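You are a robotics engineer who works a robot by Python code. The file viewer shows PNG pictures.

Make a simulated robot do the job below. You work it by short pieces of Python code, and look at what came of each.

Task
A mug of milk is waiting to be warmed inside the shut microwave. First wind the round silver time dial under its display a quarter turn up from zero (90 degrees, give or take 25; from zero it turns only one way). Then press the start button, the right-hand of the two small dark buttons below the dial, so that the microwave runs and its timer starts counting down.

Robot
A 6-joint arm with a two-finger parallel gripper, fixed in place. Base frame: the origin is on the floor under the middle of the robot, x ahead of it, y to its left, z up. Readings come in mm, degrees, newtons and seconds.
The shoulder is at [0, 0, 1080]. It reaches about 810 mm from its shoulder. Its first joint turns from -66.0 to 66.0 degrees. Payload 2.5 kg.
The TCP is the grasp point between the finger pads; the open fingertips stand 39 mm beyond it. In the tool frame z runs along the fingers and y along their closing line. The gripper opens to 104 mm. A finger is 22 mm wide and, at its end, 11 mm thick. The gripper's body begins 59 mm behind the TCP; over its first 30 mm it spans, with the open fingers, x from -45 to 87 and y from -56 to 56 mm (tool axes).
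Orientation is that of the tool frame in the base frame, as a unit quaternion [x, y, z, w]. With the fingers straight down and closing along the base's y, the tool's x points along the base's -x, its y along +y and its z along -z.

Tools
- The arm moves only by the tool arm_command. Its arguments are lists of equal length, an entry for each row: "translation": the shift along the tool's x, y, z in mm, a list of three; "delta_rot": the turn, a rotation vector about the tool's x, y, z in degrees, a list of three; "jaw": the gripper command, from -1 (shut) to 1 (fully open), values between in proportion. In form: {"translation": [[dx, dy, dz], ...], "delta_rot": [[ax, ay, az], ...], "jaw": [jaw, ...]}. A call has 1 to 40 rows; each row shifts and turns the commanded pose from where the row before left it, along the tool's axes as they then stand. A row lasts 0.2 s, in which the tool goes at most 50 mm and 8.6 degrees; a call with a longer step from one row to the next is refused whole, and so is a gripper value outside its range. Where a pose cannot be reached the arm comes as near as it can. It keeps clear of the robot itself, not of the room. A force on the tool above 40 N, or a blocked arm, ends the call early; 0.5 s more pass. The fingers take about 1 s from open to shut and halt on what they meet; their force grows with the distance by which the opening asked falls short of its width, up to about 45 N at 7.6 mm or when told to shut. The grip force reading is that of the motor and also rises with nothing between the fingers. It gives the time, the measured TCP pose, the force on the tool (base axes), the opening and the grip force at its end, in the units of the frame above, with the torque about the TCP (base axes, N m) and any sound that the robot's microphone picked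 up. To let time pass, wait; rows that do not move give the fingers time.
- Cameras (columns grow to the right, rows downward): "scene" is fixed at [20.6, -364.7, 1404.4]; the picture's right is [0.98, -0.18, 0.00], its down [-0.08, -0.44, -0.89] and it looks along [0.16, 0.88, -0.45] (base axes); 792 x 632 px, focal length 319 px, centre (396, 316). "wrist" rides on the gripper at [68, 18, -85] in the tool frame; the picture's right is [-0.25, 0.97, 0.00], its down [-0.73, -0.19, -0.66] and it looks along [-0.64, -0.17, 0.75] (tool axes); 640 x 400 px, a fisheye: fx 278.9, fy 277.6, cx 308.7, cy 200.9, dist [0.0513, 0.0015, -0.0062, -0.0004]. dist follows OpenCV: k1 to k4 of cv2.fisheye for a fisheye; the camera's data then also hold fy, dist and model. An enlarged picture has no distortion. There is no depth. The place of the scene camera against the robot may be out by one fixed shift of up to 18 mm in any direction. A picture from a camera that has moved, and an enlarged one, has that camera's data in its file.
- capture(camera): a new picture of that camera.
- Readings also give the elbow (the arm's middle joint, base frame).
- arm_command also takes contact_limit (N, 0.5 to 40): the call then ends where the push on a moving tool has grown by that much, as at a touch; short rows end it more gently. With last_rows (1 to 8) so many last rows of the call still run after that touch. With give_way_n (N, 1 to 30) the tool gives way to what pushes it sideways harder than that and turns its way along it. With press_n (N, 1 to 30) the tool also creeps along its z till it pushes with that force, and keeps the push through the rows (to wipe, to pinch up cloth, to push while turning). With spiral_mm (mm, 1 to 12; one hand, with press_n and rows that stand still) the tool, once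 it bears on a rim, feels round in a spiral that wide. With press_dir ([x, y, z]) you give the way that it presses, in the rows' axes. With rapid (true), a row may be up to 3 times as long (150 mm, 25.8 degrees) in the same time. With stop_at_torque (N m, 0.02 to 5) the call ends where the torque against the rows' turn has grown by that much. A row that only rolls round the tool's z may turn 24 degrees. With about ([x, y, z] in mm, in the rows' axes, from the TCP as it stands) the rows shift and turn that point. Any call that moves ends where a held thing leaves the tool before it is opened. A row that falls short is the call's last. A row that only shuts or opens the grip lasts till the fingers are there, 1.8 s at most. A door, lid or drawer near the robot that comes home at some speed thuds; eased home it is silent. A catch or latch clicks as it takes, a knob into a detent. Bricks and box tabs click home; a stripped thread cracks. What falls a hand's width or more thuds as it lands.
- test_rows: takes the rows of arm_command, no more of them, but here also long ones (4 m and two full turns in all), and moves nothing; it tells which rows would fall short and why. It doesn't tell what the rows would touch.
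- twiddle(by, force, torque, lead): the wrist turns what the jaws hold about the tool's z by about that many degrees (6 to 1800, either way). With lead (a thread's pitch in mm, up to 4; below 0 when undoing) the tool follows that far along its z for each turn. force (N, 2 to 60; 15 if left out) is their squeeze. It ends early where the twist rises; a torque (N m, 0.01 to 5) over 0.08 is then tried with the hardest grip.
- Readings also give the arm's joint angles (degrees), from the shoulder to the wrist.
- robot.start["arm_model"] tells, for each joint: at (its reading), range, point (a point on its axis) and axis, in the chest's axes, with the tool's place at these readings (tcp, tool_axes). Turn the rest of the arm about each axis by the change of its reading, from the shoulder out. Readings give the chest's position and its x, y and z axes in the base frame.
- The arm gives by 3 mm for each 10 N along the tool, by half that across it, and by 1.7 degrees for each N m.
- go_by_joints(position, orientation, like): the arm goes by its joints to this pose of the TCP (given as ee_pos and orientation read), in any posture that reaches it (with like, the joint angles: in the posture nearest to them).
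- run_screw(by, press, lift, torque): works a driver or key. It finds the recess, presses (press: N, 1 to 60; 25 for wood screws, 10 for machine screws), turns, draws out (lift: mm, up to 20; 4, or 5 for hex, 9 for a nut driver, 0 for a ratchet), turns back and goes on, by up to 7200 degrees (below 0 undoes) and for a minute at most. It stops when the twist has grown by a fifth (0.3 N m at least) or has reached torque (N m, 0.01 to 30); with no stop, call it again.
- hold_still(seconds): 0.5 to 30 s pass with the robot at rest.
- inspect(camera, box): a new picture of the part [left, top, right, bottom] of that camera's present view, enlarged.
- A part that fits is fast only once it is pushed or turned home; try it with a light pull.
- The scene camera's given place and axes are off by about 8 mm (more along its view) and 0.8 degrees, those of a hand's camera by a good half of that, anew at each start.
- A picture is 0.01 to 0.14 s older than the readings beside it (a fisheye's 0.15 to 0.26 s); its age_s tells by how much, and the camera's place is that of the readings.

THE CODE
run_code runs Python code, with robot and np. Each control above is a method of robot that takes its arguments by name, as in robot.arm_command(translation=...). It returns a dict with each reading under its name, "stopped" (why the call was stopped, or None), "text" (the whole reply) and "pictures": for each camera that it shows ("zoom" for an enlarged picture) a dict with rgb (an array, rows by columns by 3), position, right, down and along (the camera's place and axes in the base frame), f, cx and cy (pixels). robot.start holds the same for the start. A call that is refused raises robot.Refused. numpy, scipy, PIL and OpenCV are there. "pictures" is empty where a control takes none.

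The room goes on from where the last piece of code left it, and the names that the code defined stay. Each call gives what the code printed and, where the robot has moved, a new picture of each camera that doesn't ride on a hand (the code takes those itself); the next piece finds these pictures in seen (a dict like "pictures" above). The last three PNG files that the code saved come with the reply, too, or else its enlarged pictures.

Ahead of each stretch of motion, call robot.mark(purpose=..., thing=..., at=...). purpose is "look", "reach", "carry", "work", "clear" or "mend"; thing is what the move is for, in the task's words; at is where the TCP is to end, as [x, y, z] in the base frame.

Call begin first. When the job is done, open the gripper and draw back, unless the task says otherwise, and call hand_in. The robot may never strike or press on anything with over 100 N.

Request:
begin()

```text
The code runs in /workdir/runs/start0.
clock: 0.0
ee_pos: [227.7, 273.1, 1192.4]
orientation: [-0.001, 1.0, 0.002, 0.0]
force: [0.5, 0.7, 0.3]
wrist_torque: [0.0, 0.0, 0.02]
opening: 103.9
finger_force: 0.1
joint angles: [-50.0, 10.0, 0.0, 86.0, -31.2, 101.1, 18.7]
elbow: [55.5, 65.4, 1399.8]
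chest position: [-0.1, 0.3, 1079.5]
chest axes: [[1.0, 0.0, 0.0], [0.0, 1.0, 0.0], [0.0, 0.0, 1.0]]
at 0 s; pictures: scene
```

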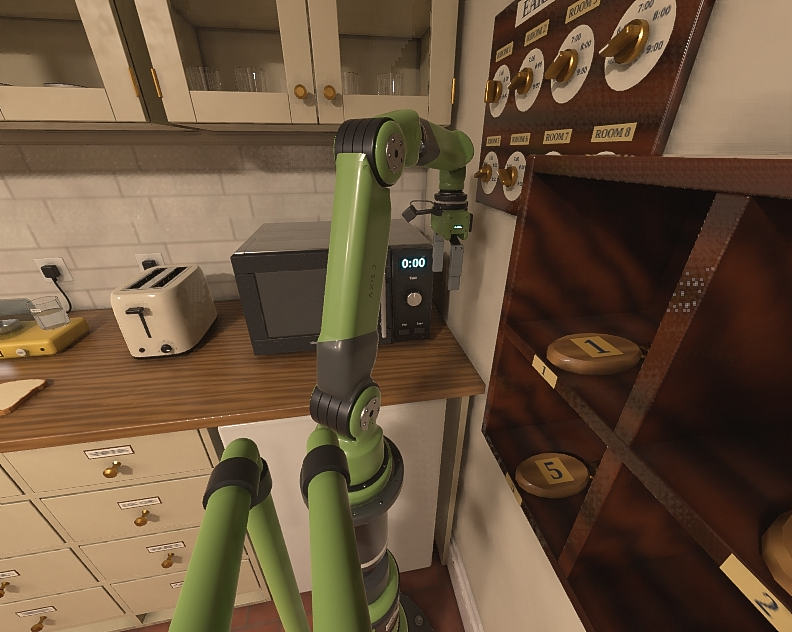

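```python
import pprint
print({k:(v if k!='pictures' else None) for k,v in robot.start.items()})
from PIL import Image
p=robot.start['pictures']
for k in p: print(k,{a:b for a,b in p[k].items() if a!='rgb'})
r=robot.inspect(camera='scene',box=[370,230,480,350])
z=r['pictures']['zoom']; print({a:b for a,b in z.items() if a!='rgb'})
Image.fromarray(z['rgb']).save('z.png')
r=robot.capture(camera='wrist')
w=r['pictures']['wrist']; print({a:b for a,b in w.items() if a!='rgb'})
Image.fromarray(w['rgb']).save('w.png')
print(r['text'])
```

```text
{'stopped': None, 'text': 'clock: 0.0\nee_pos: [227.7, 273.1, 1192.4]\norientation: [-0.001, 1.0, 0.002, 0.0]\nforce: [0.5, 0.7, 0.3]\nwrist_torque: [0.0, 0.0, 0.02]\nopening: 103.9\nfinger_force: 0.1\njoint angles: [-50.0, 10.0, 0.0, 86.0, -31.2, 101.1, 18.7]\nelbow: [55.5, 65.4, 1399.8]\nchest position: [-0.1, 0.3, 1079.5]\nchest axes: [[1.0, 0.0, 0.0], [0.0, 1.0, 0.0], [0.0, 0.0, 1.0]]', 'clock': 0.0, 'ee_pos': [227.7, 273.1, 1192.4], 'orientation': [-0.001, 1.0, 0.002, 0.0], 'force': [0.5, 0.7, 0.3], 'wrist_torque': [0.0, 0.0, 0.02], 'opening': 103.9, 'finger_force': 0.1, 'joint angles': [-50.0, 10.0, 0.0, 86.0, -31.2, 101.1, 18.7], 'elbow': [55.5, 65.4, 1399.8], 'chest position': [-0.1, 0.3, 1079.5], 'chest axes': [[1.0, 0.0, 0.0], [0.0, 1.0, 0.0], [0.0, 0.0, 1.0]], 'pictures': None, 'arm_model': {'at': [-50.01, 9.98, 0.0, 85.95, -31.2, 101.14, 18.72], 'range': [[-64.0, 64.0], [-84.0, 118.0], [0.0, 0.0], [2.0, 147.0], [-164.0, 164.0], [-164.0, 164.0], [-172.0, 172.0]], 'point': [[0.0, 0.0, -115.0], [0.0, 0.0, 0.0], [11.0, 13.1, 97.5], [54.1, 64.5, 320.3], [111.1, 132.5, 338.5], [228.5, 272.4, 319.6], [228.4, 272.6, 255.6]], 'axis': [[0.0, 0.0, -1.0], [-0.7662, 0.6426, 0.0], [0.0, 0.0, 0.0], [-0.7662, 0.6426, 0.0], [0.6392, 0.7621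, -0.1033], [-0.2776, 0.8216, -0.4979], [-0.0002, 0.0027, -1.0]], 'slides': [False, False, False, False, False, False, False], 'tcp': [228.4, 273.0, 111.1], 'tool_axes': [[-1.0, 0.0004, 0.0002], [0.0004, 1.0, 0.0027], [-0.0002, 0.0027, -1.0]]}}
scene {'position': array([  20.6, -364.7, 1404.4]), 'right': array([ 0.9844, -0.1757,  0.    ]), 'down': array([-0.0786, -0.4404, -0.8943]), 'along': array([ 0.1572,  0.8804, -0.4474]), 'f': 318.7, 'cx': 396.0, 'cy': 316.0, 'age_s': 0.041}
wrist {'position': array([ 160.8,  290.1, 1277.3]), 'right': array([0.2536, 0.9673, 0.0029]), 'down': array([ 0.7293, -0.1932,  0.6563]), 'along': array([ 0.6354, -0.1643, -0.7544]), 'f': 278.9, 'cx': 308.7, 'cy': 200.9, 'fy': 277.6, 'dist': array([ 0.0513,  0.0015, -0.0062, -0.0004]), 'model': 'fisheye', 'age_s': 0.203}
{'position': array([  20.6, -364.7, 1404.4]), 'right': array([ 0.9844, -0.1757,  0.    ]), 'down': array([-0.0786, -0.4404, -0.8943]), 'along': array([ 0.1572,  0.8804, -0.4474]), 'f': 1678.6, 'cx': 243.3, 'cy': 452.9, 'age_s': 0.041}
{'position': array([ 160.8,  290.1, 1277.3]), 'right': array([0.2536, 0.9673, 0.0029]), 'down': array([ 0.7293, -0.1932,  0.6563]), 'along': array([ 0.6354, -0.1643, -0.7544]), 'f': 278.9, 'cx': 308.7, 'cy': 200.9, 'fy': 277.6, 'dist': array([ 0.0513,  0.0015, -0.0062, -0.0004]), 'model': 'fisheye', 'age_s': 0.203}
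taken
at 0 s; pictures: z.png, w.png
```

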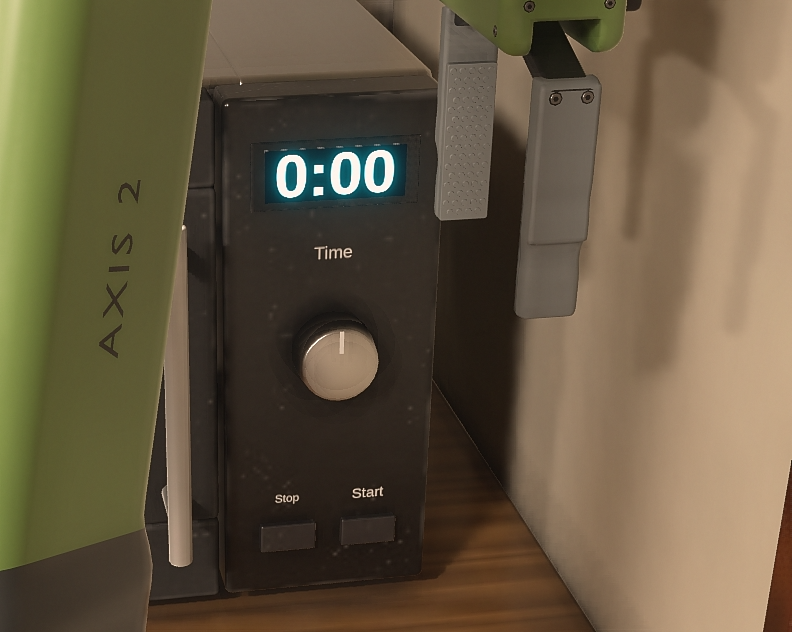

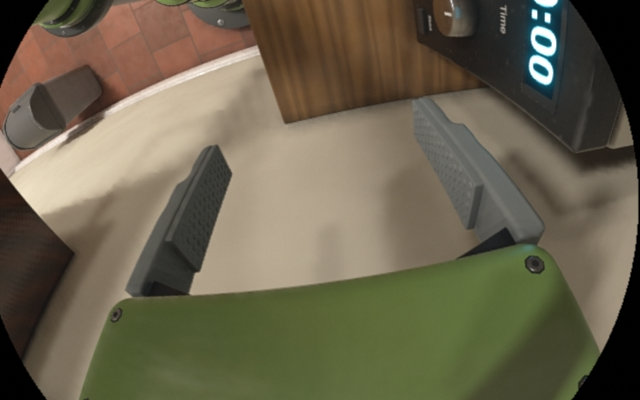

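```python
zs=z
r=robot.inspect(camera='wrist',box=[400,0,640,170])
zw=r['pictures']['zoom']; print({a:b for a,b in zw.items() if a!='rgb'}, zw['rgb'].shape)
Image.fromarray(zw['rgb']).save('zw.png')
r=robot.inspect(camera='scene',box=[220,190,520,430])
zs2=r['pictures']['zoom']; print({a:b for a,b in zs2.items() if a!='rgb'}, zs2['rgb'].shape)
Image.fromarray(zs2['rgb']).save('zs2.png')
w0=w
```

```text
{'position': array([ 160.8,  290.1, 1277.3]), 'right': array([0.2536, 0.9673, 0.0029]), 'down': array([ 0.7293, -0.1932,  0.6563]), 'along': array([ 0.6354, -0.1643, -0.7544]), 'f': 315.4, 'cx': -36.5, 'cy': 676.2, 'age_s': 0.203} (640, 640, 3)
{'position': array([  20.6, -364.7, 1404.4]), 'right': array([ 0.9844, -0.1757,  0.    ]), 'down': array([-0.0786, -0.4404, -0.8943]), 'along': array([ 0.1572,  0.8804, -0.4474]), 'f': 839.3, 'cx': 464.5, 'cy': 331.8, 'age_s': 0.041} (632, 792, 3)
at 0 s; pictures: zw.png, zs2.png
```

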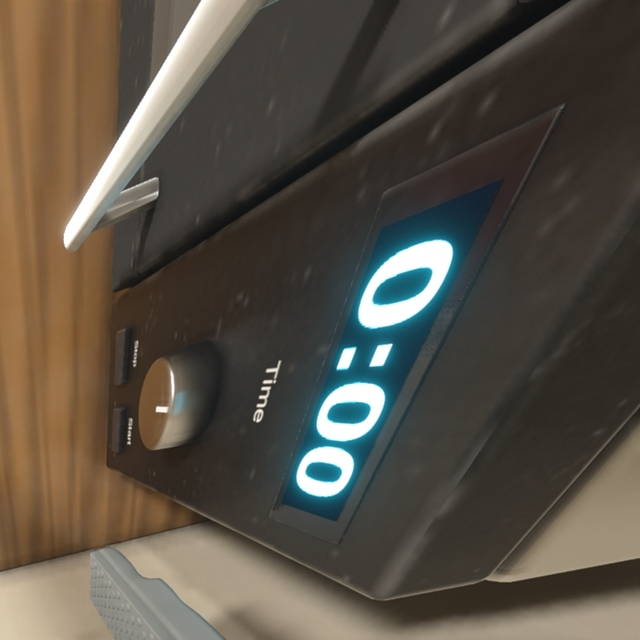

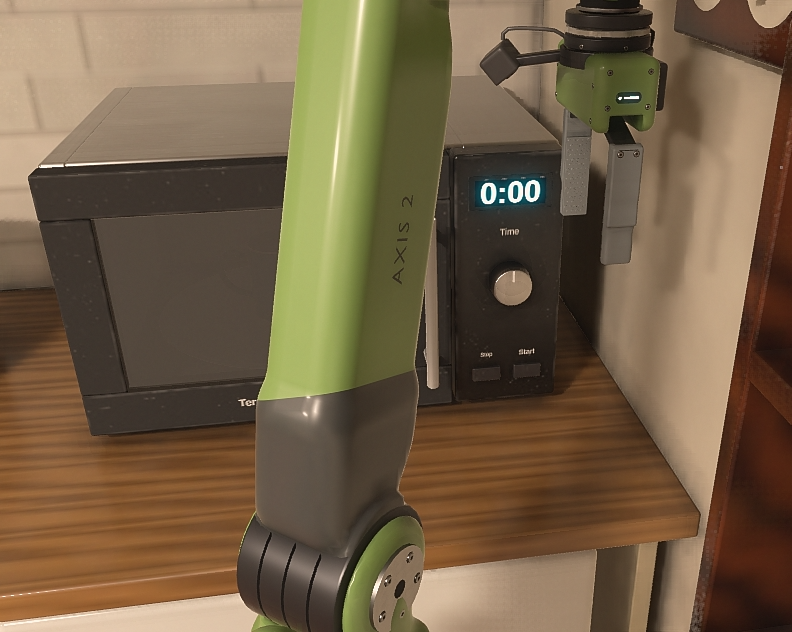

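```python
def ray(c,u,v):
    d=c['along']+c['right']*(u-c['cx'])/c['f']+c['down']*(v-c['cy'])/c.get('fy',c['f'])
    return np.array(c['position'],float), d/np.linalg.norm(d)
def tri(*rays):
    A=np.zeros((3,3));b=np.zeros(3)
    for o,d in rays:
        M=np.eye(3)-np.outer(d,d);A+=M;b+=M@o
    p=np.linalg.solve(A,b)
    return p,[round(float(np.linalg.norm(np.cross(p-o,d))),1) for o,d in rays]
def proj(c,p):
    q=np.array(p)-c['position']
    return np.array([c['cx']+c['f']*(q@c['right'])/(q@c['along']), c['cy']+c['f']*(q@c['down'])/(q@c['along'])])
np.set_printoptions(precision=1,suppress=True)
pts={'dial':((340,365),(156,403)),'colon_low':((320,188),(345,359)),'colon_up':((320,169),(368,358)),
'time':((333,253),(266,392)),'start':((368,531),(116,430)),'stop':((288,539),(120,356)),
'starttxt':((368,492),(130,431)),'stoptxt':((287,498),(136,353)),
'zero1':((291,176),(405,283)),'zero3':((379,171),(326,472)),'zero2':((346,173),(350,412)),
'handle_bot':((181,565),(70,245)),'br':((420,577),(107,467)),'bl':((226,591),(113,292)),'tr':((436,92),(380,598))}
for k,(a,b) in pts.items():
    print(k,*tri(ray(zs,*a),ray(zw,*b)))
```

```text
dial [ 193.8  380.9 1070.8] [8.5, 8.5]
colon_low [ 184.7  387.  1160.9] [7.0, 7.0]
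colon_up [ 184.1  383.5 1171.3] [6.7, 6.7]
time [ 193.2  395.  1124.6] [7.5, 7.5]
start [216.5 401.3 962.7] [8.9, 8.9]
stop [173.3 401.1 963.4] [8.2, 8.2]
starttxt [216.2 403.1 985.4] [8.8, 8.8]
stoptxt [173.5 402.5 987.4] [7.5, 7.5]
zero1 [ 171.9  387.2 1168.1] [5.8, 5.8]
zero3 [ 213.6  393.8 1163.5] [8.5, 8.5]
zero2 [ 197.2  390.1 1165.8] [7.7, 7.7]
handle_bot [114.5 367.1 973.4] [4.7, 4.7]
br [248.9 408.2 925.6] [9.1, 9.1]
bl [139.8 404.5 933.6] [8.7, 8.7]
tr [ 243.4  400.5 1195. ] [8.7, 8.7]
at 0 s; pictures: none, as the robot has not moved
```

```python
for P,uv in [((216.7,325.1,1153.4),(437,219)),((238.7,325.1,1153.4),(487,217)),((216.7,210.1,1153.4),(517,318)),((238.7,210.1,1153.4),(576,315))]:
    o,d=ray(zs,*uv); P=np.array(P)
    print(proj(zs,P),uv, P-(o+d*((P-o)@d)))
r=robot.inspect(camera='scene',box=[400,170,500,300])
zs3=r['pictures']['zoom']; Image.fromarray(zs3['rgb']).save('zs3.png'); print({a:b for a,b in zs3.items() if a!='rgb'})
r=robot.inspect(camera='wrist',box=[160,70,520,300])
zw3=r['pictures']['zoom']; Image.fromarray(zw3['rgb']).save('zw3.png'); print({a:b for a,b in zw3.items() if a!='rgb'})
for P in [(216.7,325.1,1153.4),(238.7,325.1,1153.4),(216.7,221.1,1153.4),(238.7,221.1,1153.4)]:
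    print(proj(zw3,P),proj(zw,P))
```

```text
[404. 241.] (437, 219) [-14.5   1.   -9.7]
[451.5 238.1] (487, 217) [-15.4   1.9  -9.6]
[481.3 338.9] (517, 318) [-13.3   1.4  -8.3]
[535.8 335.1] (576, 315) [-14.8   2.5  -8.3]
{'position': array([  20.6, -364.7, 1404.4]), 'right': array([ 1. , -0.2,  0. ]), 'down': array([-0.1, -0.4, -0.9]), 'along': array([ 0.2,  0.9, -0.4]), 'f': 1549.5, 'cx': 133.5, 'cy': 709.8, 'age_s': 0.041}
{'position': array([ 160.8,  290.1, 1277.3]), 'right': array([0.3, 1. , 0. ]), 'down': array([ 0.7, -0.2,  0.7]), 'along': array([ 0.6, -0.2, -0.8]), 'f': 396.9, 'cx': 247.6, 'cy': 352.9, 'age_s': 0.203}
[401.1 200.5] [ 85.5 555.1]
[401.6 262.5] [ 85.9 604.3]
[ 97.9 275.9] [-155.5  615. ]
[125.8 324.2] [-133.3  653.4]
at 0 s; pictures: zs3.png, zw3.png
```

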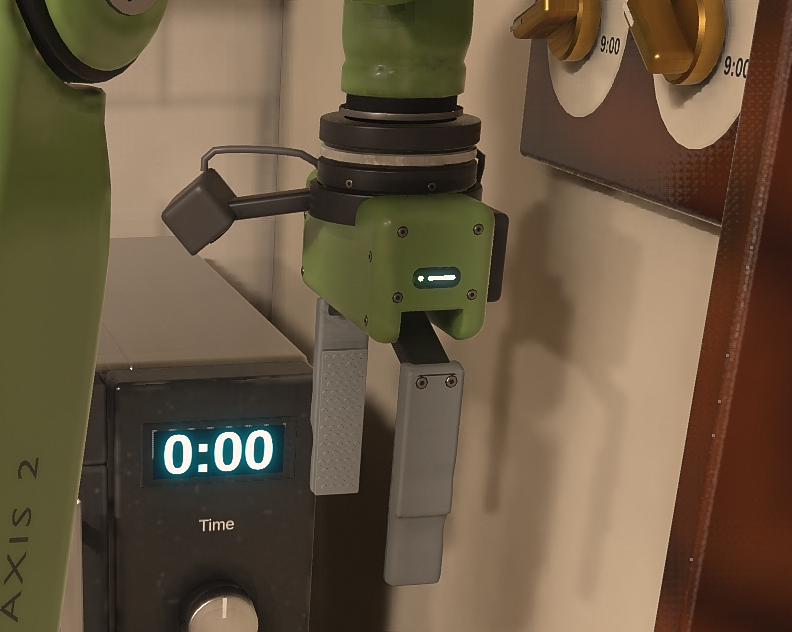

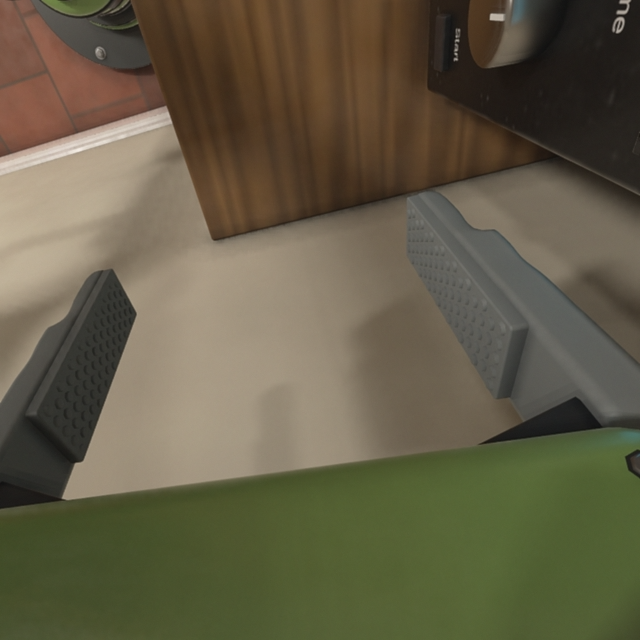

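```python
np.set_printoptions(precision=2,suppress=True)
off=np.array([-14.5,1.7,-9.0])
def cs(c):
    c=dict(c); c['position']=c['position']+off; return c
for k,(a,b) in pts.items():
    print(k,*tri(ray(cs(zs),*a),ray(zw,*b)))
print('corner',*tri(ray(cs(zs2),699,516),ray(zw3,214,239)))
def onplane(rr,axis,val):
    o,d=rr; return o+d*(val-o[axis])/d[axis]
for uv in [(91,435),(553,394),(699,516),(0,597),(457,402)]:
    print(uv,onplane(ray(cs(zs2),*uv),2,920))
for uv in [(30,174),(557,152),(457,155)]:
    print(uv,onplane(ray(cs(zs2),*uv),2,1190))
pprint.pprint(robot.start['arm_model'])
```

```text
dial [ 188.17  388.   1058.77] [1.2, 1.2]
colon_low [ 180.1   400.91 1147.  ] [0.0, 0.0]
colon_up [ 179.62  398.17 1157.29] [0.3, 0.3]
time [ 188.32  405.69 1111.65] [0.2, 0.2]
start [210.82 407.02 950.84] [1.3, 1.3]
stop [166.85 407.77 950.03] [1.3, 1.3]
starttxt [210.68 409.25 973.58] [1.3, 1.3]
stoptxt [167.09 409.7  973.91] [0.6, 0.6]
zero1 [ 166.83  403.94 1152.69] [0.4, 0.4]
zero3 [ 209.37  403.42 1153.04] [0.5, 0.5]
zero2 [ 193.07  402.97 1153.14] [0.3, 0.3]
handle_bot [106.41 372.53 959.91] [1.3, 1.3]
br [243.48 413.12 914.82] [1.2, 1.2]
bl [132.46 411.47 919.25] [2.4, 2.4]
tr [ 235.06  399.05 1191.69] [0.2, 0.2]
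corner [328.63 211.57 891.39] [2.1, 2.1]
(91, 435) [-241.71  408.44  920.  ]
(553, 394) [242.26 404.45 920.  ]
(699, 516) [312.6 179.6 920. ]
(0, 597) [-262.5   183.06  920.  ]
(457, 402) [135.22 406.39 920.  ]
(30, 174) [-242.24  412.35 1190.  ]
(557, 152) [ 232.95  404.09 1190.  ]
(457, 155) [ 136.91  409.98 1190.  ]
{'at': [-50.01, 9.98, 0.0, 85.95, -31.2, 101.14, 18.72],
 'axis': [[0.0, 0.0, -1.0],
          [-0.7662, 0.6426, 0.0],
          [0.0, 0.0, 0.0],
          [-0.7662, 0.6426, 0.0],
          [0.6392, 0.7621, -0.1033],
          [-0.2776, 0.8216, -0.4979],
          [-0.0002, 0.0027, -1.0]],
 'point': [[0.0, 0.0, -115.0],
           [0.0, 0.0, 0.0],
           [11.0, 13.1, 97.5],
           [54.1, 64.5, 320.3],
           [111.1, 132.5, 338.5],
           [228.5, 272.4, 319.6],
           [228.4, 272.6, 255.6]],
 'range': [[-64.0, 64.0],
           [-84.0, 118.0],
           [0.0, 0.0],
           [2.0, 147.0],
           [-164.0, 164.0],
           [-164.0, 164.0],
           [-172.0, 172.0]],
 'slides': [False, False, False, False, False, False, False],
 'tcp': [228.4, 273.0, 111.1],
 'tool_axes': [[-1.0, 0.0004, 0.0002],
               [0.0004, 1.0, 0.0027],
               [-0.0002, 0.0027, -1.0]]}
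at 0 s; pictures: none, as the robot has not moved
```

```python
from scipy.spatial.transform import Rotation as R, Slerp
from scipy.optimize import least_squares
am=robot.start['arm_model']; CH=np.array(robot.start['chest position'])
def fk(q):
    Rm=np.eye(3); t=np.zeros(3); P=[]
    for i in range(7):
        a=np.array(am['axis'][i]); p=np.array(am['point'][i])
        P.append(Rm@p+t+CH)
        if np.linalg.norm(a)<.5: continue
        Ri=R.from_rotvec(a/np.linalg.norm(a)*np.radians(q[i]-am['at'][i])).as_matrix()
        t=t+Rm@(p-Ri@p); Rm=Rm@Ri
    return Rm@np.array(am['tcp'])+t+CH, Rm@np.array(am['tool_axes']).T, P
idx=[0,1,3,4,5,6]
def ik(p,Rm,q0):
    def f(x):
        q=np.zeros(7);q[idx]=x
        a,b,_=fk(q)
        return np.r_[a-p,200*R.from_matrix(b@Rm.T).as_rotvec()]
    s=least_squares(f,np.array(q0)[idx]); q=np.zeros(7);q[idx]=s.x
    return q,np.linalg.norm(s.fun)
def ori(pitch=0,roll=0,yaw=0):
    # roll 0: camera on top; tool z along +y, pitched down by pitch
    B=np.array([[0,0,1],[1,0,0],[0,1,0]],float).T
    return R.from_euler('z',yaw,degrees=True).as_matrix()@R.from_euler('x',-pitch,degrees=True).as_matrix()@B@R.from_euler('z',roll,degrees=True).as_matrix()
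print(ori(90,-90))
q0=np.array(am['at'])
for name,p,Rm in [('pre',[188,290,1075],ori(15,-90)),('pre',[188,310,1059],ori(0,-90)),('pre',[188,330,1059],ori(0,-90)),('g',[188,362,1059],ori(0,-90)),('g2',[188,362,1059],ori(0,0)),('b0',[211,340,960],ori(20,0)),('b',[211,365,955],ori(20,0))]:
    q,e=ik(np.array(p),Rm,q0); q0=q
    print(name,q,round(e,2),fk(q)[2][3],fk(q)[2][5])
```

```text
[[-1.  0.  0.]
 [ 0.  1.  0.]
 [ 0.  0. -1.]]
pre [ -25.16   17.13    0.    150.52   87.69   83.07 -102.01] 0.0 [ 111.61   52.77 1386.82] [ 187.9    88.59 1128.9 ]
pre [ -28.3    36.03    0.    150.32   80.67  113.79 -133.07] 0.0 [ 190.32  102.84 1330.31] [ 187.88  101.5  1058.97]
pre [ -32.81   36.05    0.    148.16   85.8   112.75 -130.48] 0.0 [ 181.74  117.56 1330.22] [ 187.88  121.5  1058.97]
g [ -39.18   36.33    0.    144.16   93.68  109.92 -125.87] 0.0 [ 168.57  137.77 1329.17] [ 187.88  153.5  1058.96]
g2 [-39.17  36.32   0.   144.15  93.69 109.91 -35.85] 0.0 [ 168.54  137.74 1329.2 ] [ 187.9  153.5 1059. ]
b0 [-34.27  42.94   0.   140.61 100.45  85.52 -27.89] 0.0 [ 202.28  138.19 1302.45] [ 210.91  144.07 1031.3 ]
b [-38.65  44.23   0.   137.22 104.77  84.11 -25.48] 0.0 [ 195.02  156.35 1296.88] [ 210.91  169.07 1026.3 ]
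at 0 s; pictures: none, as the robot has not moved
```

```python
import cv2
def fray(c,u,v):
    K=np.array([[c['f'],0,c['cx']],[0,c['fy'],c['cy']],[0,0,1]])
    x,y=(u-c['cx'])/c['f'],(v-c['cy'])/c['fy']
    td=np.hypot(x,y); k=c['dist']; th=td
    for _ in range(30):
        th=td/(1+k[0]*th**2+k[1]*th**4+k[2]*th**6+k[3]*th**8)
    d=c['along']*np.cos(th)+np.sin(th)*(c['right']*x+c['down']*y)/td
    return np.array(c['position'],float),d/np.linalg.norm(d)
S=cs(robot.start['pictures']['scene'])
c=onplane(fray(w0,75,255),0,332); print('shelf back low corner',c)
print(onplane(fray(w0,2,172),2,c[2]))
print('front low',onplane(ray(S,483,431),1,c[1]),onplane(ray(S,483,431),2,c[2]))
print('front top',onplane(ray(S,529,156),1,c[1]))
for uv in [(475,200),(518,215),(497,15)]:
    print(uv,onplane(ray(S,*uv),0,320))
for uv in [(476,174),(502,176),(487,93),(512,83),(548,72),(605,52)]:
    print(uv,onplane(ray(S,*uv),0,285))
r=robot.inspect(camera='wrist',box=[0,100,200,400])
zw4=r['pictures']['zoom']; Image.fromarray(zw4['rgb']).save('zw4.png')
r=robot.inspect(camera='scene',box=[420,0,792,460])
zs4=r['pictures']['zoom']; Image.fromarray(zs4['rgb']).save('zs4.png')
```

```text
shelf back low corner [ 332.   -101.04 1090.82]
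[ 176.35 -101.04 1090.82]
front low [ 160.73 -101.04 1095.88] [ 163.34  -96.62 1090.82]
front top [ 160.87 -101.04 1395.8 ]
(475, 200) [ 320.    365.21 1306.38]
(518, 215) [ 320.    172.04 1303.31]
(497, 15) [ 320.    353.67 1624.86]
(476, 174) [ 285.    292.48 1364.33]
(502, 176) [ 285.    182.52 1366.1 ]
(487, 93) [ 285.    280.64 1496.24]
(512, 83) [ 285.    191.15 1495.88]
(548, 72) [ 285.     97.36 1491.75]
(605, 52) [ 285.      0.14 1489.69]
at 0 s; pictures: zw4.png, zs4.png
```

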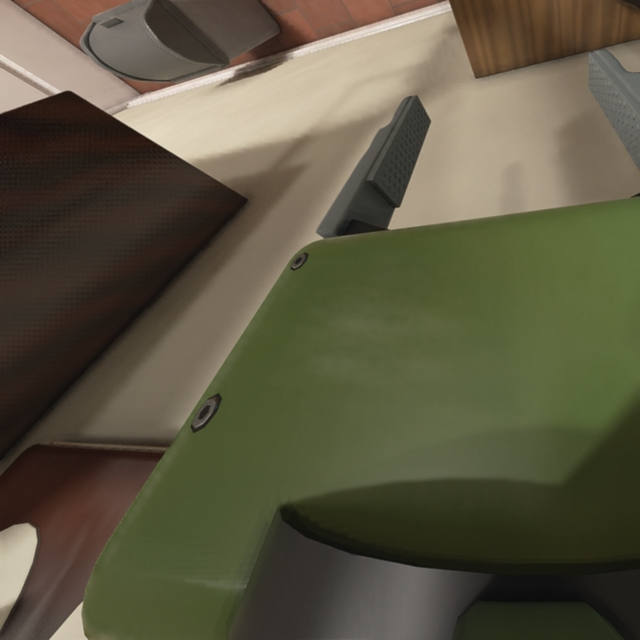

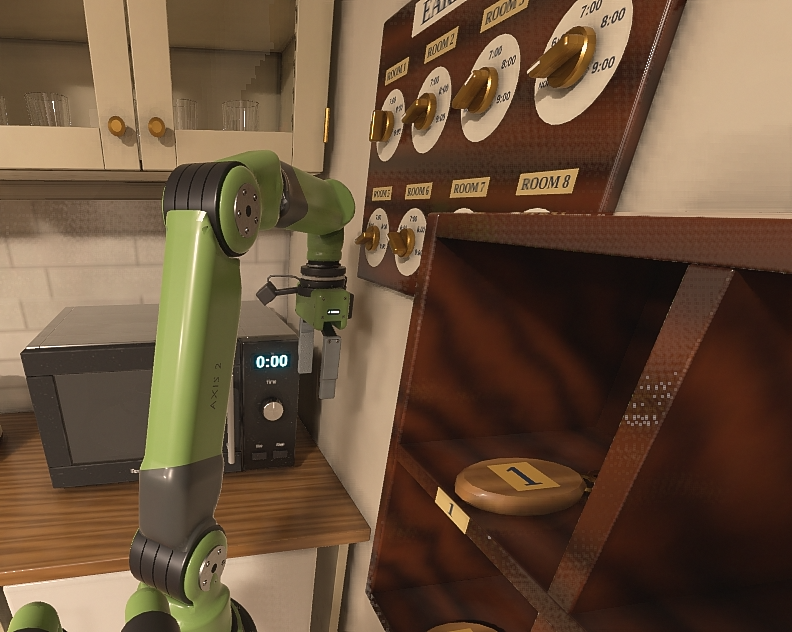

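```python
def pose(r): return np.array(r['ee_pos'],float), R.from_quat(r['orientation']).as_matrix()
def rows(start,poses,jaws):
    p,Rm=start; T=[];D=[]
    for p2,R2 in poses:
        T.append((Rm.T@(np.array(p2)-p)).tolist()); D.append(np.degrees(R.from_matrix(Rm.T@R2).as_rotvec()).tolist())
        p,Rm=np.array(p2,float),R2
    if np.isscalar(jaws): jaws=[jaws]*len(T)
    return dict(translation=T,delta_rot=D,jaw=[float(j) for j in jaws])
def ease(n):
    t=np.arange(1,n+1)/n; return 0.5-0.5*np.cos(np.pi*t)
def line(a,b,n,e=True):
    sl=Slerp([0,1],R.from_matrix([a[1],b[1]]))
    ss=ease(n) if e else np.arange(1,n+1)/n
    return [(np.array(a[0])+(np.array(b[0])-np.array(a[0]))*s, sl(min(1,s)).as_matrix()) for s in ss]
def jw(o): return 2*o/104-1
def check(poses,q0,o=64):
    for p,Rm in poses:
        q0,e=ik(p,Rm,q0)
        tips=[p+Rm@np.array([a,b*(o/2+11),39]) for a in(-11,11) for b in (-1,1)]
        print(p,q0[idx].round(0),round(e,1),'elb',fk(q0)[2][3].round(0),'wr',fk(q0)[2][5].round(0),'tipy',round(max(t[1] for t in tips)))
cur=pose(robot.start)
P1=(np.array([188,322,1080.]),ori(18,-90))
path=line(cur,P1,18)
check(path,am['at'])
rw=rows(cur,path,[1+(jw(66)-1)*s for s in ease(18)])
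print(robot.test_rows(**rw)['text'])
```

```text
[ 227.4   273.47 1191.55] [-50.  10.  86. -31. 101.  19.] 0.0 elb [  53.   63. 1400.] wr [ 227.  271. 1400.] tipy 317
[ 226.5   274.57 1189.01] [-50.   9.  88. -28.  98.  19.] 0.0 elb [  50.   59. 1401.] wr [ 227.  266. 1397.] tipy 319
[ 225.04  276.38 1184.87] [-49.   8.  90. -25.  94.  20.] 0.0 elb [  47.   54. 1403.] wr [ 225.  258. 1393.] tipy 323
[ 223.06  278.82 1179.25] [-48.   6.  94. -20.  88.  21.] 0.0 elb [  42.   47. 1405.] wr [ 223.  248. 1385.] tipy 327
[ 220.61  281.83 1172.32] [-47.   4.  98. -13.  81.  21.] 0.0 elb [  36.   38. 1406.] wr [ 221.  235. 1375.] tipy 333
[ 217.78  285.32 1164.3 ] [-45.   3. 103.  -6.  73.  19.] 0.0 elb [  30.   30. 1408.] wr [ 218.  220. 1362.] tipy 338
[ 214.64  289.19 1155.42] [-44.   1. 108.   3.  65.  16.] 0.0 elb [  24.   23. 1409.] wr [ 215.  205. 1346.] tipy 344
[ 211.3   293.3  1145.96] [-42.  -0. 114.  14.  58.  10.] 0.0 elb [  19.   17. 1410.] wr [ 211.  189. 1327.] tipy 350
[ 207.85  297.55 1136.2 ] [-40.  -1. 120.  27.  51.   1.] 0.0 elb [  16.   14. 1410.] wr [ 208.  175. 1305.] tipy 355
[ 204.4   301.8  1126.44] [-38.  -1. 125.  42.  47. -12.] 0.0 elb [  17.   14. 1410.] wr [ 205.  161. 1280.] tipy 360
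[ 201.06  305.91 1116.98] [-37.   0. 130.  58.  46. -29.] 0.0 elb [  22.   17. 1410.] wr [ 201.  150. 1255.] tipy 364
[ 197.93  309.77 1108.1 ] [-35.   2. 135.  72.  48. -45.] 0.0 elb [  31.   22. 1408.] wr [ 198.  141. 1230.] tipy 367
[ 195.09  313.27 1100.08] [-34.   4. 139.  83.  53. -60.] 0.0 elb [  44.   30. 1406.] wr [ 195.  134. 1207.] tipy 369
[ 192.64  316.28 1093.15] [-34.   7. 142.  89.  59. -72.] 0.0 elb [  58.   39. 1403.] wr [ 193.  129. 1186.] tipy 370
[ 190.66  318.72 1087.53] [-33.  10. 144.  93.  65. -81.] 0.0 elb [  72.   48. 1399.] wr [ 191.  126. 1168.] tipy 371
[ 189.2   320.53 1083.39] [-33.  13. 145.  95.  69. -88.] 0.0 elb [  83.   55. 1395.] wr [ 189.  125. 1155.] tipy 372
[ 188.3   321.63 1080.85] [-33.  14. 146.  96.  73. -92.] 0.0 elb [  91.   60. 1392.] wr [ 188.  124. 1147.] tipy 372
[ 188.  322. 1080.] [-33.  15. 146.  96.  74. -93.] 0.0 elb [  94.   62. 1391.] wr [ 188.  124. 1144.] tipy 372
every row is in reach
at 0 s; pictures: scene
```

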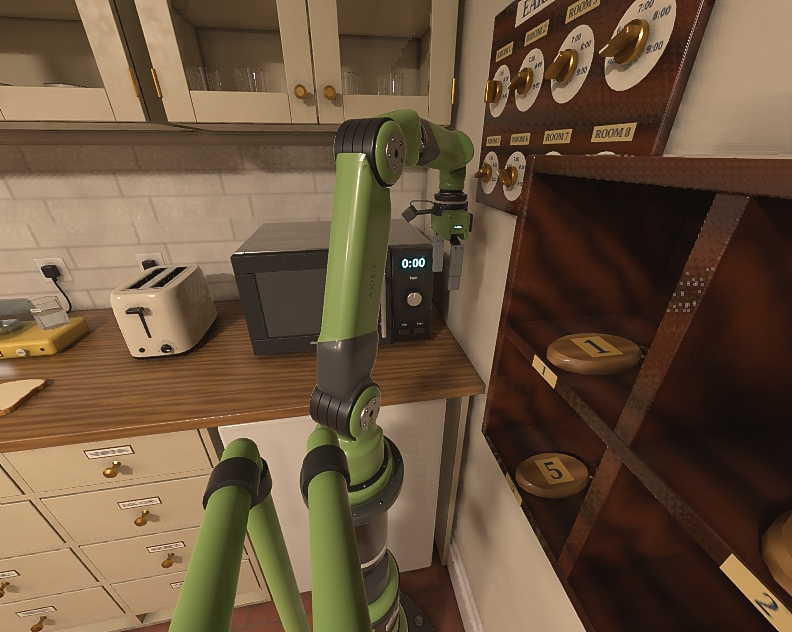

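```python
P1=(np.array([188,326,1076.]),ori(16,-90))
path=line(cur,P1,18)
rw=rows(cur,path,[1+(jw(66)-1)*s for s in ease(18)])
print(robot.test_rows(**rw)['text'])
robot.mark(purpose='reach',thing='time dial',at=P1[0].tolist())
r=robot.arm_command(**rw); print(r['text']); last=r
w1=robot.capture(camera='wrist')['pictures']['wrist']; Image.fromarray(w1['rgb']).save('w1.png')
zw1=robot.inspect(camera='wrist',box=[170,10,450,290])['pictures']['zoom']; Image.fromarray(zw1['rgb']).save('zw1.png')
print({a:b for a,b in zw1.items() if a!='rgb'})
```

```text
every row is in reach
clock: 4.3
ee_pos: [188.8, 325.6, 1074.9]
orientation: [0.001, 0.8, 0.6, 0.002]
force: [0.0, 0.3, 0.0]
wrist_torque: [0.01, 0.01, 0.0]
opening: 66.8
finger_force: 0.1
joint angles: [-33.8, 17.9, 0.0, 146.6, 97.2, 77.4, -97.8]
elbow: [106.6, 71.8, 1387.2]
joints allow a turn about the tool's z of: [270.0, -70.0]
chest position: [-0.1, 0.3, 1079.5]
chest axes: [[1.0, 0.0, 0.0], [0.0, 1.0, 0.0], [0.0, 0.0, 1.0]]
{'position': array([ 120.6,  248. , 1114.5]), 'right': array([0.25, 0.27, 0.93]), 'down': array([ 0.73, -0.69,  0.  ]), 'along': array([ 0.64,  0.68, -0.37]), 'f': 502.6, 'cx': 316.2, 'cy': 449.5, 'age_s': 0.199}
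at 4 s; pictures: scene, w1.png, zw1.png
```

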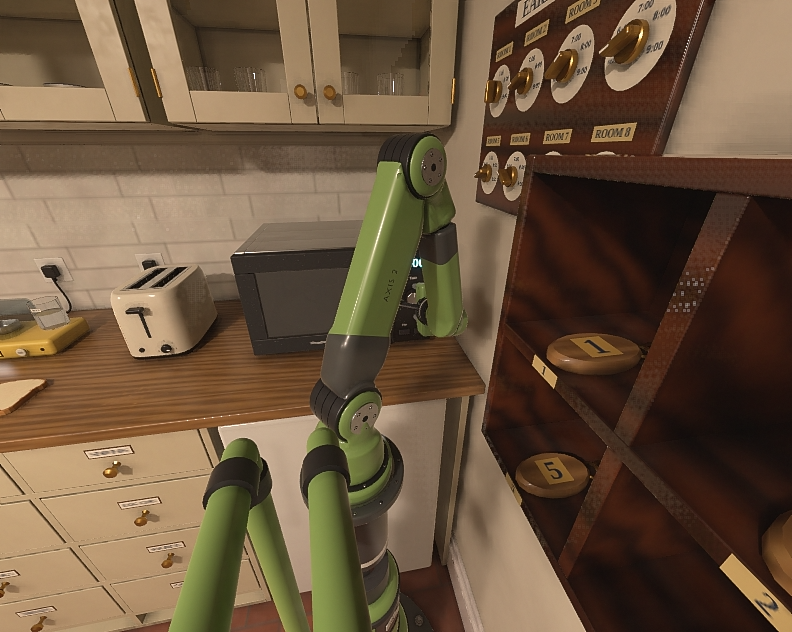

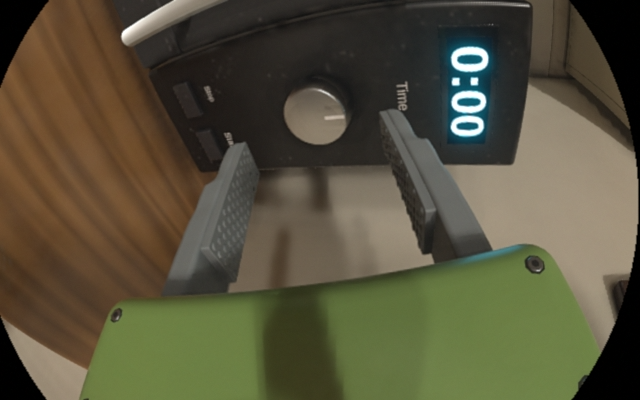

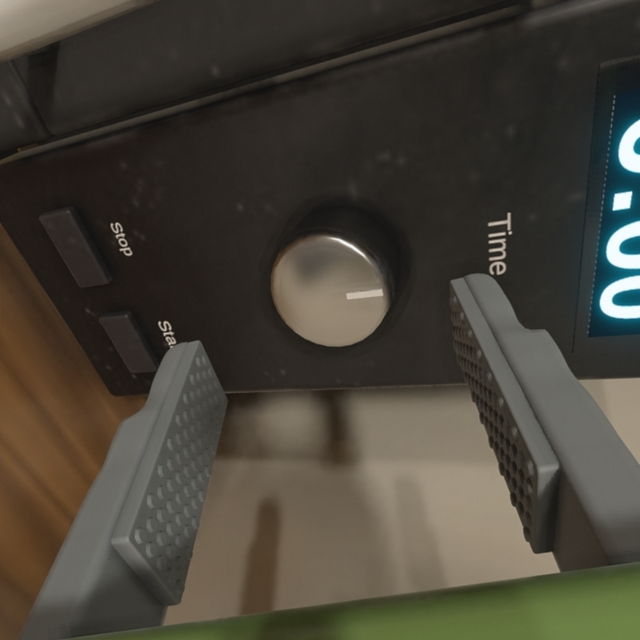

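```python
za=robot.inspect(camera='wrist',box=[270,60,370,160])['pictures']['zoom']; Image.fromarray(za['rgb']).save('za.png')
zb=robot.inspect(camera='wrist',box=[160,70,270,180])['pictures']['zoom']; Image.fromarray(zb['rgb']).save('zb.png')
zc=robot.inspect(camera='wrist',box=[370,20,540,190])['pictures']['zoom']; Image.fromarray(zc['rgb']).save('zc.png')
p,Rm=pose(last)
for a in (11,-11):
    for b in (1,-1):
        print(a,b,proj(zw1,p+Rm@np.array([a,b*33.4,39])))
print('dial',*tri(ray(zw1,330,291),ray(zw,156,403)),*tri(ray(zw1,330,291),ray(cs(zs),340,365)))
print('time',*tri(ray(zw1,498,244),ray(zw,266,392)),*tri(ray(zw1,498,244),ray(cs(zs),333,253)))
print('start',*tri(ray(zw1,128,343),ray(zw,116,430)),*tri(ray(zw1,128,343),ray(cs(zs),368,531)))
print('stop',*tri(ray(zw1,72,248),ray(zw,120,356)),*tri(ray(zw1,72,248),ray(cs(zs),288,539)))
```

```text
11 1 [437.41 277.28]
11 -1 [193.35 337.57]
-11 1 [445.26 351.33]
-11 -1 [222.97 400.74]
dial [ 186.03  387.69 1060.94] [0.8, 0.8] [ 191.96  400.91 1054.51] [1.6, 1.6]
time [ 187.43  407.88 1109.35] [1.2, 1.2] [ 189.78  414.51 1108.89] [0.9, 0.9]
start [207.49 406.   956.5 ] [1.4, 1.4] [215.72 422.83 941.1 ] [0.9, 0.9]
stop [164.71 406.52 955.49] [0.9, 0.9] [169.07 419.79 942.68] [1.6, 1.6]
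at 4 s; pictures: za.png, zb.png, zc.png
```

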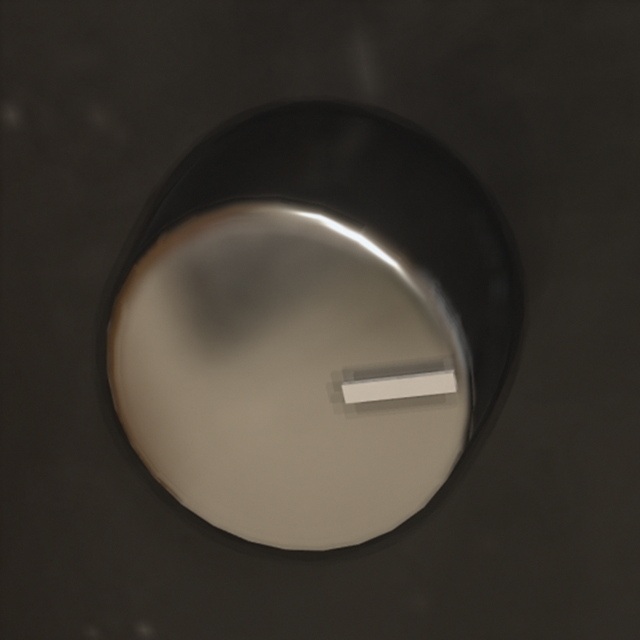

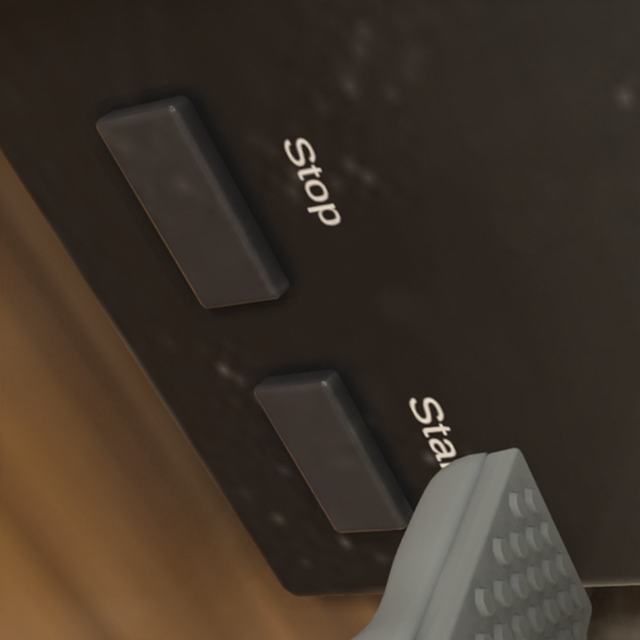

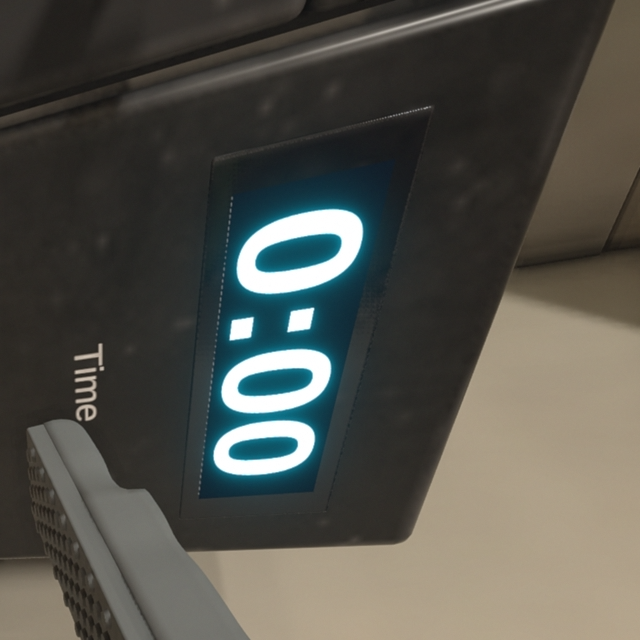

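```python
pose0=pose(robot.start); pose1=pose(last)
obs=[] # (name or fixed point, cam, tool pose or None, uv, sigma in rad)
def add(n,c,ps,uv,s=0.002): obs.append((n,c,ps,uv,s))
for k,(a,b) in pts.items():
    if k in('br','bl','tr','handle_bot'): continue
    add(k,zs,None,a,0.001); add(k,zw,pose0,b,0.003)
add('dial',za,pose1,(287,379),0.003); add('time',zw1,pose1,(498,244),0.003)
add('start',zb,pose1,(331,457)); add('stop',zb,pose1,(189,208)); add('stoptxt',zb,pose1,(312,182))
add('colon_low',zc,pose1,(242,329)); add('colon_up',zc,pose1,(300,320)); add('zero1',zc,pose1,(299,252),.003); add('zero2',zc,pose1,(276,381),.003); add('zero3',zc,pose1,(265,448),.003)
def T(ps,v): return ps[0]+ps[1]@np.array(v,float)
for v,uv in [((11,52,39),(407,197)),((-11,52,39),(408,258)),((11,-52,39),(112,270)),((-11,-52,39),(137,314))]: add(T(pose0,v),zw3,pose0,uv,0.006)
for v,uv in [((11,33.4,39),(449,280)),((11,-33.4,39),(201,341)),((-11,-33.4,39),(228,398))]: add(T(pose1,v),zw1,pose1,uv,0.006)
for v,uv in [((11,52,39),(437,219)),((-11,52,39),(487,217)),((11,-63,39),(517,318)),((-11,-63,39),(576,315))]: add(T(pose0,v),zs,None,uv,0.002)
names=sorted({o[0] for o in obs if isinstance(o[0],str)})
def corr(c,ps,x):
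    c=dict(c)
    if ps is None: dt=x[6:9]; dR=R.from_rotvec(np.radians(x[9:12])).as_matrix()
    else: dt=ps[1]@x[0:3]; dR=R.from_rotvec(ps[1]@np.radians(x[3:6])).as_matrix()
    c['position']=c['position']+dt
    for k in('right','down','along'): c[k]=dR@c[k]
    return c
def res(x):
    Pn=dict(zip(names,x[12:].reshape(-1,3))); out=[]
    for n,c,ps,uv,s in obs:
        P=Pn[n] if isinstance(n,str) else n
        o,d=ray(corr(c,ps,x),*uv); v=(P-o)/np.linalg.norm(P-o)
        out+=list(np.cross(v,d)/s)
    out+=list(x[0:3]/3)+list(x[3:6]/0.4)+list(x[6:9]/11)+list(x[9:12]/0.6)
    out+=[(Pn['time'][1]-(Pn['starttxt'][1]+Pn['stoptxt'][1])/2)/0.7]
    return np.array(out)
x0=np.r_[np.zeros(6),off,np.zeros(3),np.concatenate([tri(ray(cs(zs),*pts[n][0]),ray(zw,*pts[n][1]))[0] for n in names])]
sol=least_squares(res,x0); X=sol.x
print(X[:12],sol.cost, len(sol.fun))
PN=dict(zip(names,X[12:].reshape(-1,3)))
for n in names: print(n,PN[n])
ca=corr(za,pose1,X)
yd=PN['dial'][1]
rim=[onplane(ray(ca,*uv),1,yd+1) for uv in [(108,360),(150,470),(300,550),(430,495),(470,400),(400,265),(260,203),(160,245)]]
print(np.array(rim))
print('mark',onplane(ray(ca,344,393),1,yd),onplane(ray(ca,455,381),1,yd))
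cb=corr(zb,pose1,X)
print([onplane(ray(cb,*uv),1,PN['start'][1]) for uv in [(255,392),(327,382),(403,528),(335,531)]])
print('bottom',onplane(ray(cb,290,595),1,PN['starttxt'][1]))
```

```text
[ 2.54 -2.44 -4.9  -0.1  -0.24 -0.08 -1.75  5.4  -5.39 -0.4   0.44  0.88] 25.805927959963633 142
colon_low [ 179.46  408.   1141.86]
colon_up [ 178.87  405.73 1152.25]
dial [ 186.59  389.15 1057.27]
start [209.1  408.32 949.  ]
starttxt [208.97 409.93 972.06]
stop [164.95 408.9  948.37]
stoptxt [164.99 410.22 971.8 ]
time [ 187.38  409.79 1108.63]
zero1 [ 165.58  408.32 1150.21]
zero2 [ 192.64  408.28 1150.15]
zero3 [ 209.54  408.41 1150.34]
[[ 182.42  390.15 1037.66]
 [ 195.78  390.15 1038.34]
 [ 207.6   390.15 1053.38]
 [ 202.07  390.15 1069.63]
 [ 191.62  390.15 1075.74]
 [ 176.79  390.15 1071.24]
 [ 168.81  390.15 1058.76]
 [ 171.27  390.15 1047.33]]
mark [ 188.8   389.15 1063.08] [ 188.9   389.15 1074.82]
[array([195.48, 408.32, 941.24]), array([195.26, 408.32, 956.81]), array([224.46, 408.32, 955.89]), array([224.1 , 408.32, 940.73])]
bottom [239.17 409.93 919.21]
at 4 s; pictures: none, as the robot has not moved
```

```python
G=(np.array([187.7,364,1057.5]),ori(0,-90))
path=line(P1,G,9)
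check(path,last['joint angles'],66)
rw=rows(P1,path,jw(66))
t=robot.test_rows(**rw); print(t['text'])
if 'every row is in reach' in t['text']:
    robot.mark(purpose='reach',thing='time dial',at=G[0].tolist())
    r=robot.arm_command(**rw); print(r['text']); last=r
    pose2=pose(r)
    w2=robot.capture(camera='wrist')['pictures']['wrist']; Image.fromarray(w2['rgb']).save('w2.png')
    zw2=robot.inspect(camera='wrist',box=[210,60,430,280])['pictures']['zoom']; Image.fromarray(zw2['rgb']).save('zw2.png')
    print(proj(corr(zw2,pose2,X),[188,389,1057]))
```

```text
[ 187.99  327.15 1075.44] [-34.  18. 147.  97.  79. -98.] 0.0 elb [ 107.   72. 1384.] wr [ 188.  126. 1131.] tipy 376
[ 187.96  330.45 1073.84] [ -34.   20.  147.   97.   81. -101.] 0.0 elb [ 114.   78. 1381.] wr [ 188.  128. 1125.] tipy 379
[ 187.93  335.5  1071.38] [ -35.   22.  147.   98.   85. -105.] 0.0 elb [ 123.   87. 1374.] wr [ 188.  132. 1115.] tipy 383
[ 187.88  341.7  1068.36] [ -36.   25.  146.   98.   91. -110.] 0.0 elb [ 135.   98. 1366.] wr [ 188.  136. 1102.] tipy 387
[ 187.82  348.3  1065.14] [ -37.   29.  146.   97.   96. -115.] 0.0 elb [ 146.  110. 1355.] wr [ 188.  141. 1089.] tipy 392
[ 187.78  354.5  1062.12] [ -38.   32.  145.   96.  102. -119.] 0.0 elb [ 156.  122. 1345.] wr [ 188.  147. 1077.] tipy 396
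[ 187.74  359.55 1059.66] [ -39.   35.  145.   95.  106. -123.] 0.0 elb [ 163.  132. 1336.] wr [ 188.  151. 1066.] tipy 400
[ 187.71  362.85 1058.06] [ -39.   36.  144.   94.  109. -125.] 0.0 elb [ 167.  138. 1330.] wr [ 188.  154. 1060.] tipy 402
[ 187.7  364.  1057.5] [ -40.   37.  144.   94.  110. -126.] 0.0 elb [ 169.  140. 1328.] wr [ 188.  155. 1057.] tipy 403
every row is in reach
clock: 6.4
ee_pos: [189.5, 364.6, 1057.8]
orientation: [0.0, 0.707, 0.708, 0.003]
force: [0.4, 0.1, -0.2]
wrist_torque: [-0.01, 0.0, -0.01]
opening: 66.8
finger_force: 0.0
joint angles: [-39.6, 36.9, 0.0, 143.7, 94.3, 110.1, -126.3]
elbow: [172.1, 137.5, 1327.5]
joints allow a turn about the tool's z of: [290.0, -40.0]
chest position: [-0.1, 0.3, 1079.5]
chest axes: [[1.0, 0.0, 0.0], [0.0, 1.0, 0.0], [0.0, 0.0, 1.0]]
[297.43 293.08]
at 6 s; pictures: scene, w2.png, zw2.png
```

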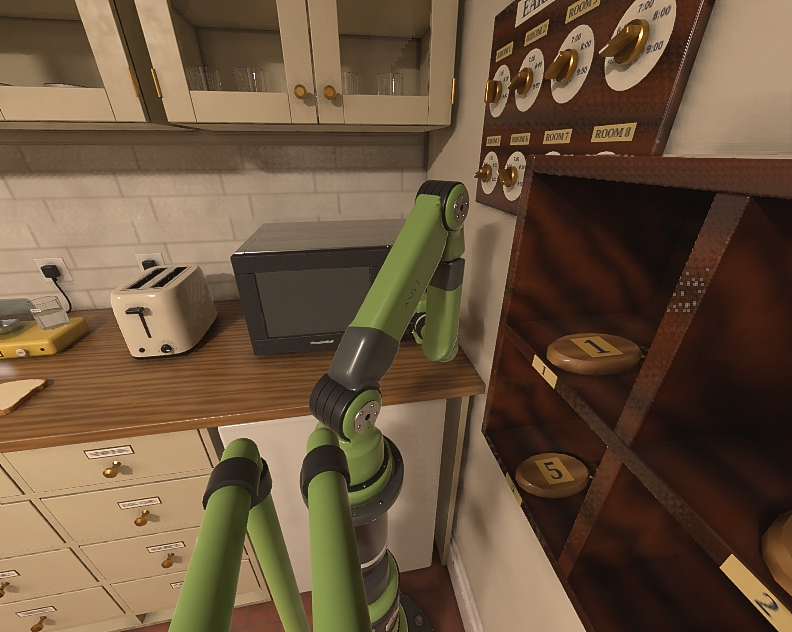

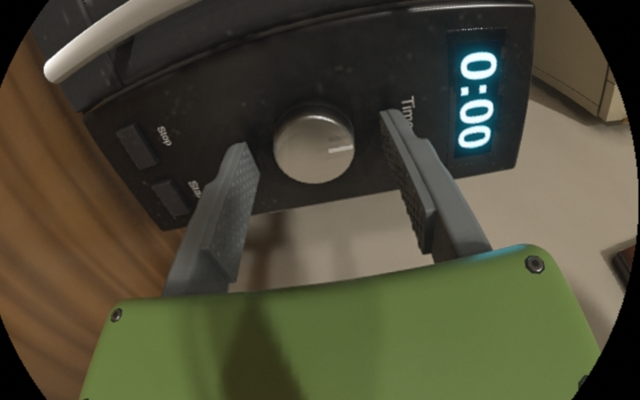

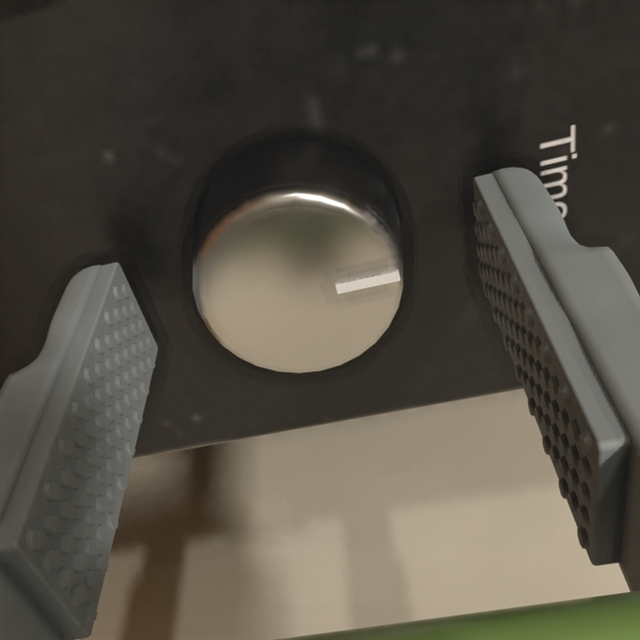

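```python
c2=corr(zw2,pose2,X)
print(onplane(ray(c2,299,286),1,389.3))
robot.mark(purpose='reach',thing='time dial',at=[187.8,364.6,1057.5])
r=robot.arm_command(translation=[[0.9,-0.1,0],[0.8,-0.1,0]]+[[0,0,0]]*4,delta_rot=[[0,0,0]]*6,jaw=[jw(56),jw(46),jw(39),jw(33.5),jw(33.5),jw(33.5)])
print(r['text']); last=r
w3=robot.capture(camera='wrist')['pictures']['wrist']; Image.fromarray(w3['rgb']).save('w3.png')
```

```text
[ 186.8  389.3 1057.6]
clock: 8.7
ee_pos: [187.7, 365.4, 1056.6]
orientation: [0.0, 0.706, 0.708, 0.003]
force: [0.6, 0.3, -0.1]
mean force: [0.19, 0.51, 0.3]
wrist_torque: [0.0, 0.03, 0.0]
opening: 39.8
finger_force: 33.7
joint angles: [-39.9, 37.1, 0.0, 144.1, 94.3, 110.8, -127.1]
elbow: [169.9, 139.1, 1327.0]
joints allow a turn about the tool's z of: [300.0, -40.0]
chest position: [-0.1, 0.3, 1079.5]
chest axes: [[1.0, 0.0, 0.0], [0.0, 1.0, 0.0], [0.0, 0.0, 1.0]]
at 9 s; pictures: scene, w3.png
```

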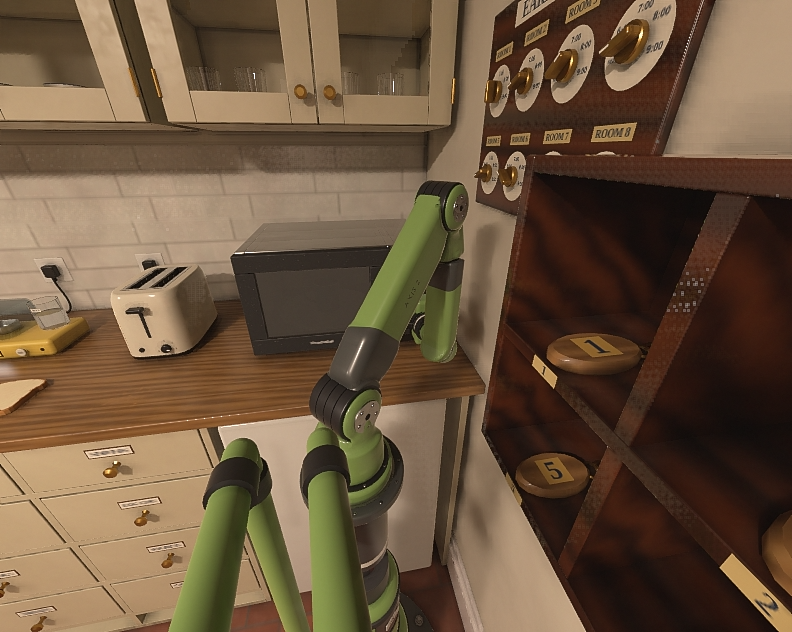

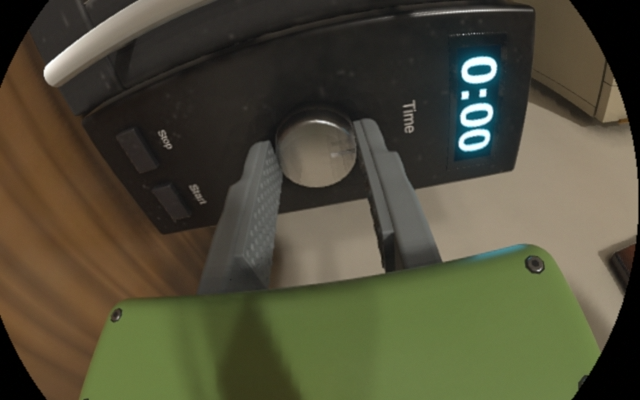

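```python
st=[2,3,4,6,7,8,8,8,8,8,8,7,6,4,3]; print(sum(st))
rw=dict(translation=[[0,0,0]]*len(st),delta_rot=[[0,0,a] for a in st],jaw=[jw(33.5)]*len(st))
robot.mark(purpose='work',thing='time dial',at=[187.7,365,1057])
r=robot.arm_command(**rw,stop_at_torque=0.35); print(r['text']); last=r
pose3=pose(r)
w4=robot.capture(camera='wrist')['pictures']['wrist']; Image.fromarray(w4['rgb']).save('w4.png')
zw4=robot.inspect(camera='wrist',box=[210,20,430,240])['pictures']['zoom']; Image.fromarray(zw4['rgb']).save('zw4.png')
```

```text
90
clock: 12.2
ee_pos: [188.3, 364.3, 1057.3]
orientation: [0.499, 0.497, 0.504, -0.501]
force: [4.6, 2.3, 4.8]
wrist_torque: [0.19, 0.0, 0.16]
opening: 39.6
finger_force: 33.8
joint angles: [-39.7, 37.2, 0.0, 143.8, 93.7, 111.1, -36.9]
elbow: [168.6, 140.0, 1322.2]
joints allow a turn about the tool's z of: [210.0, -130.0]
chest position: [-0.0, 0.3, 1079.5]
chest axes: [[1.0, 0.0, -0.0001], [0.0, 1.0, 0.0], [0.0001, 0.0, 1.0]]
heard: click, click, click
at 12 s; pictures: scene, w4.png, zw4.png
```

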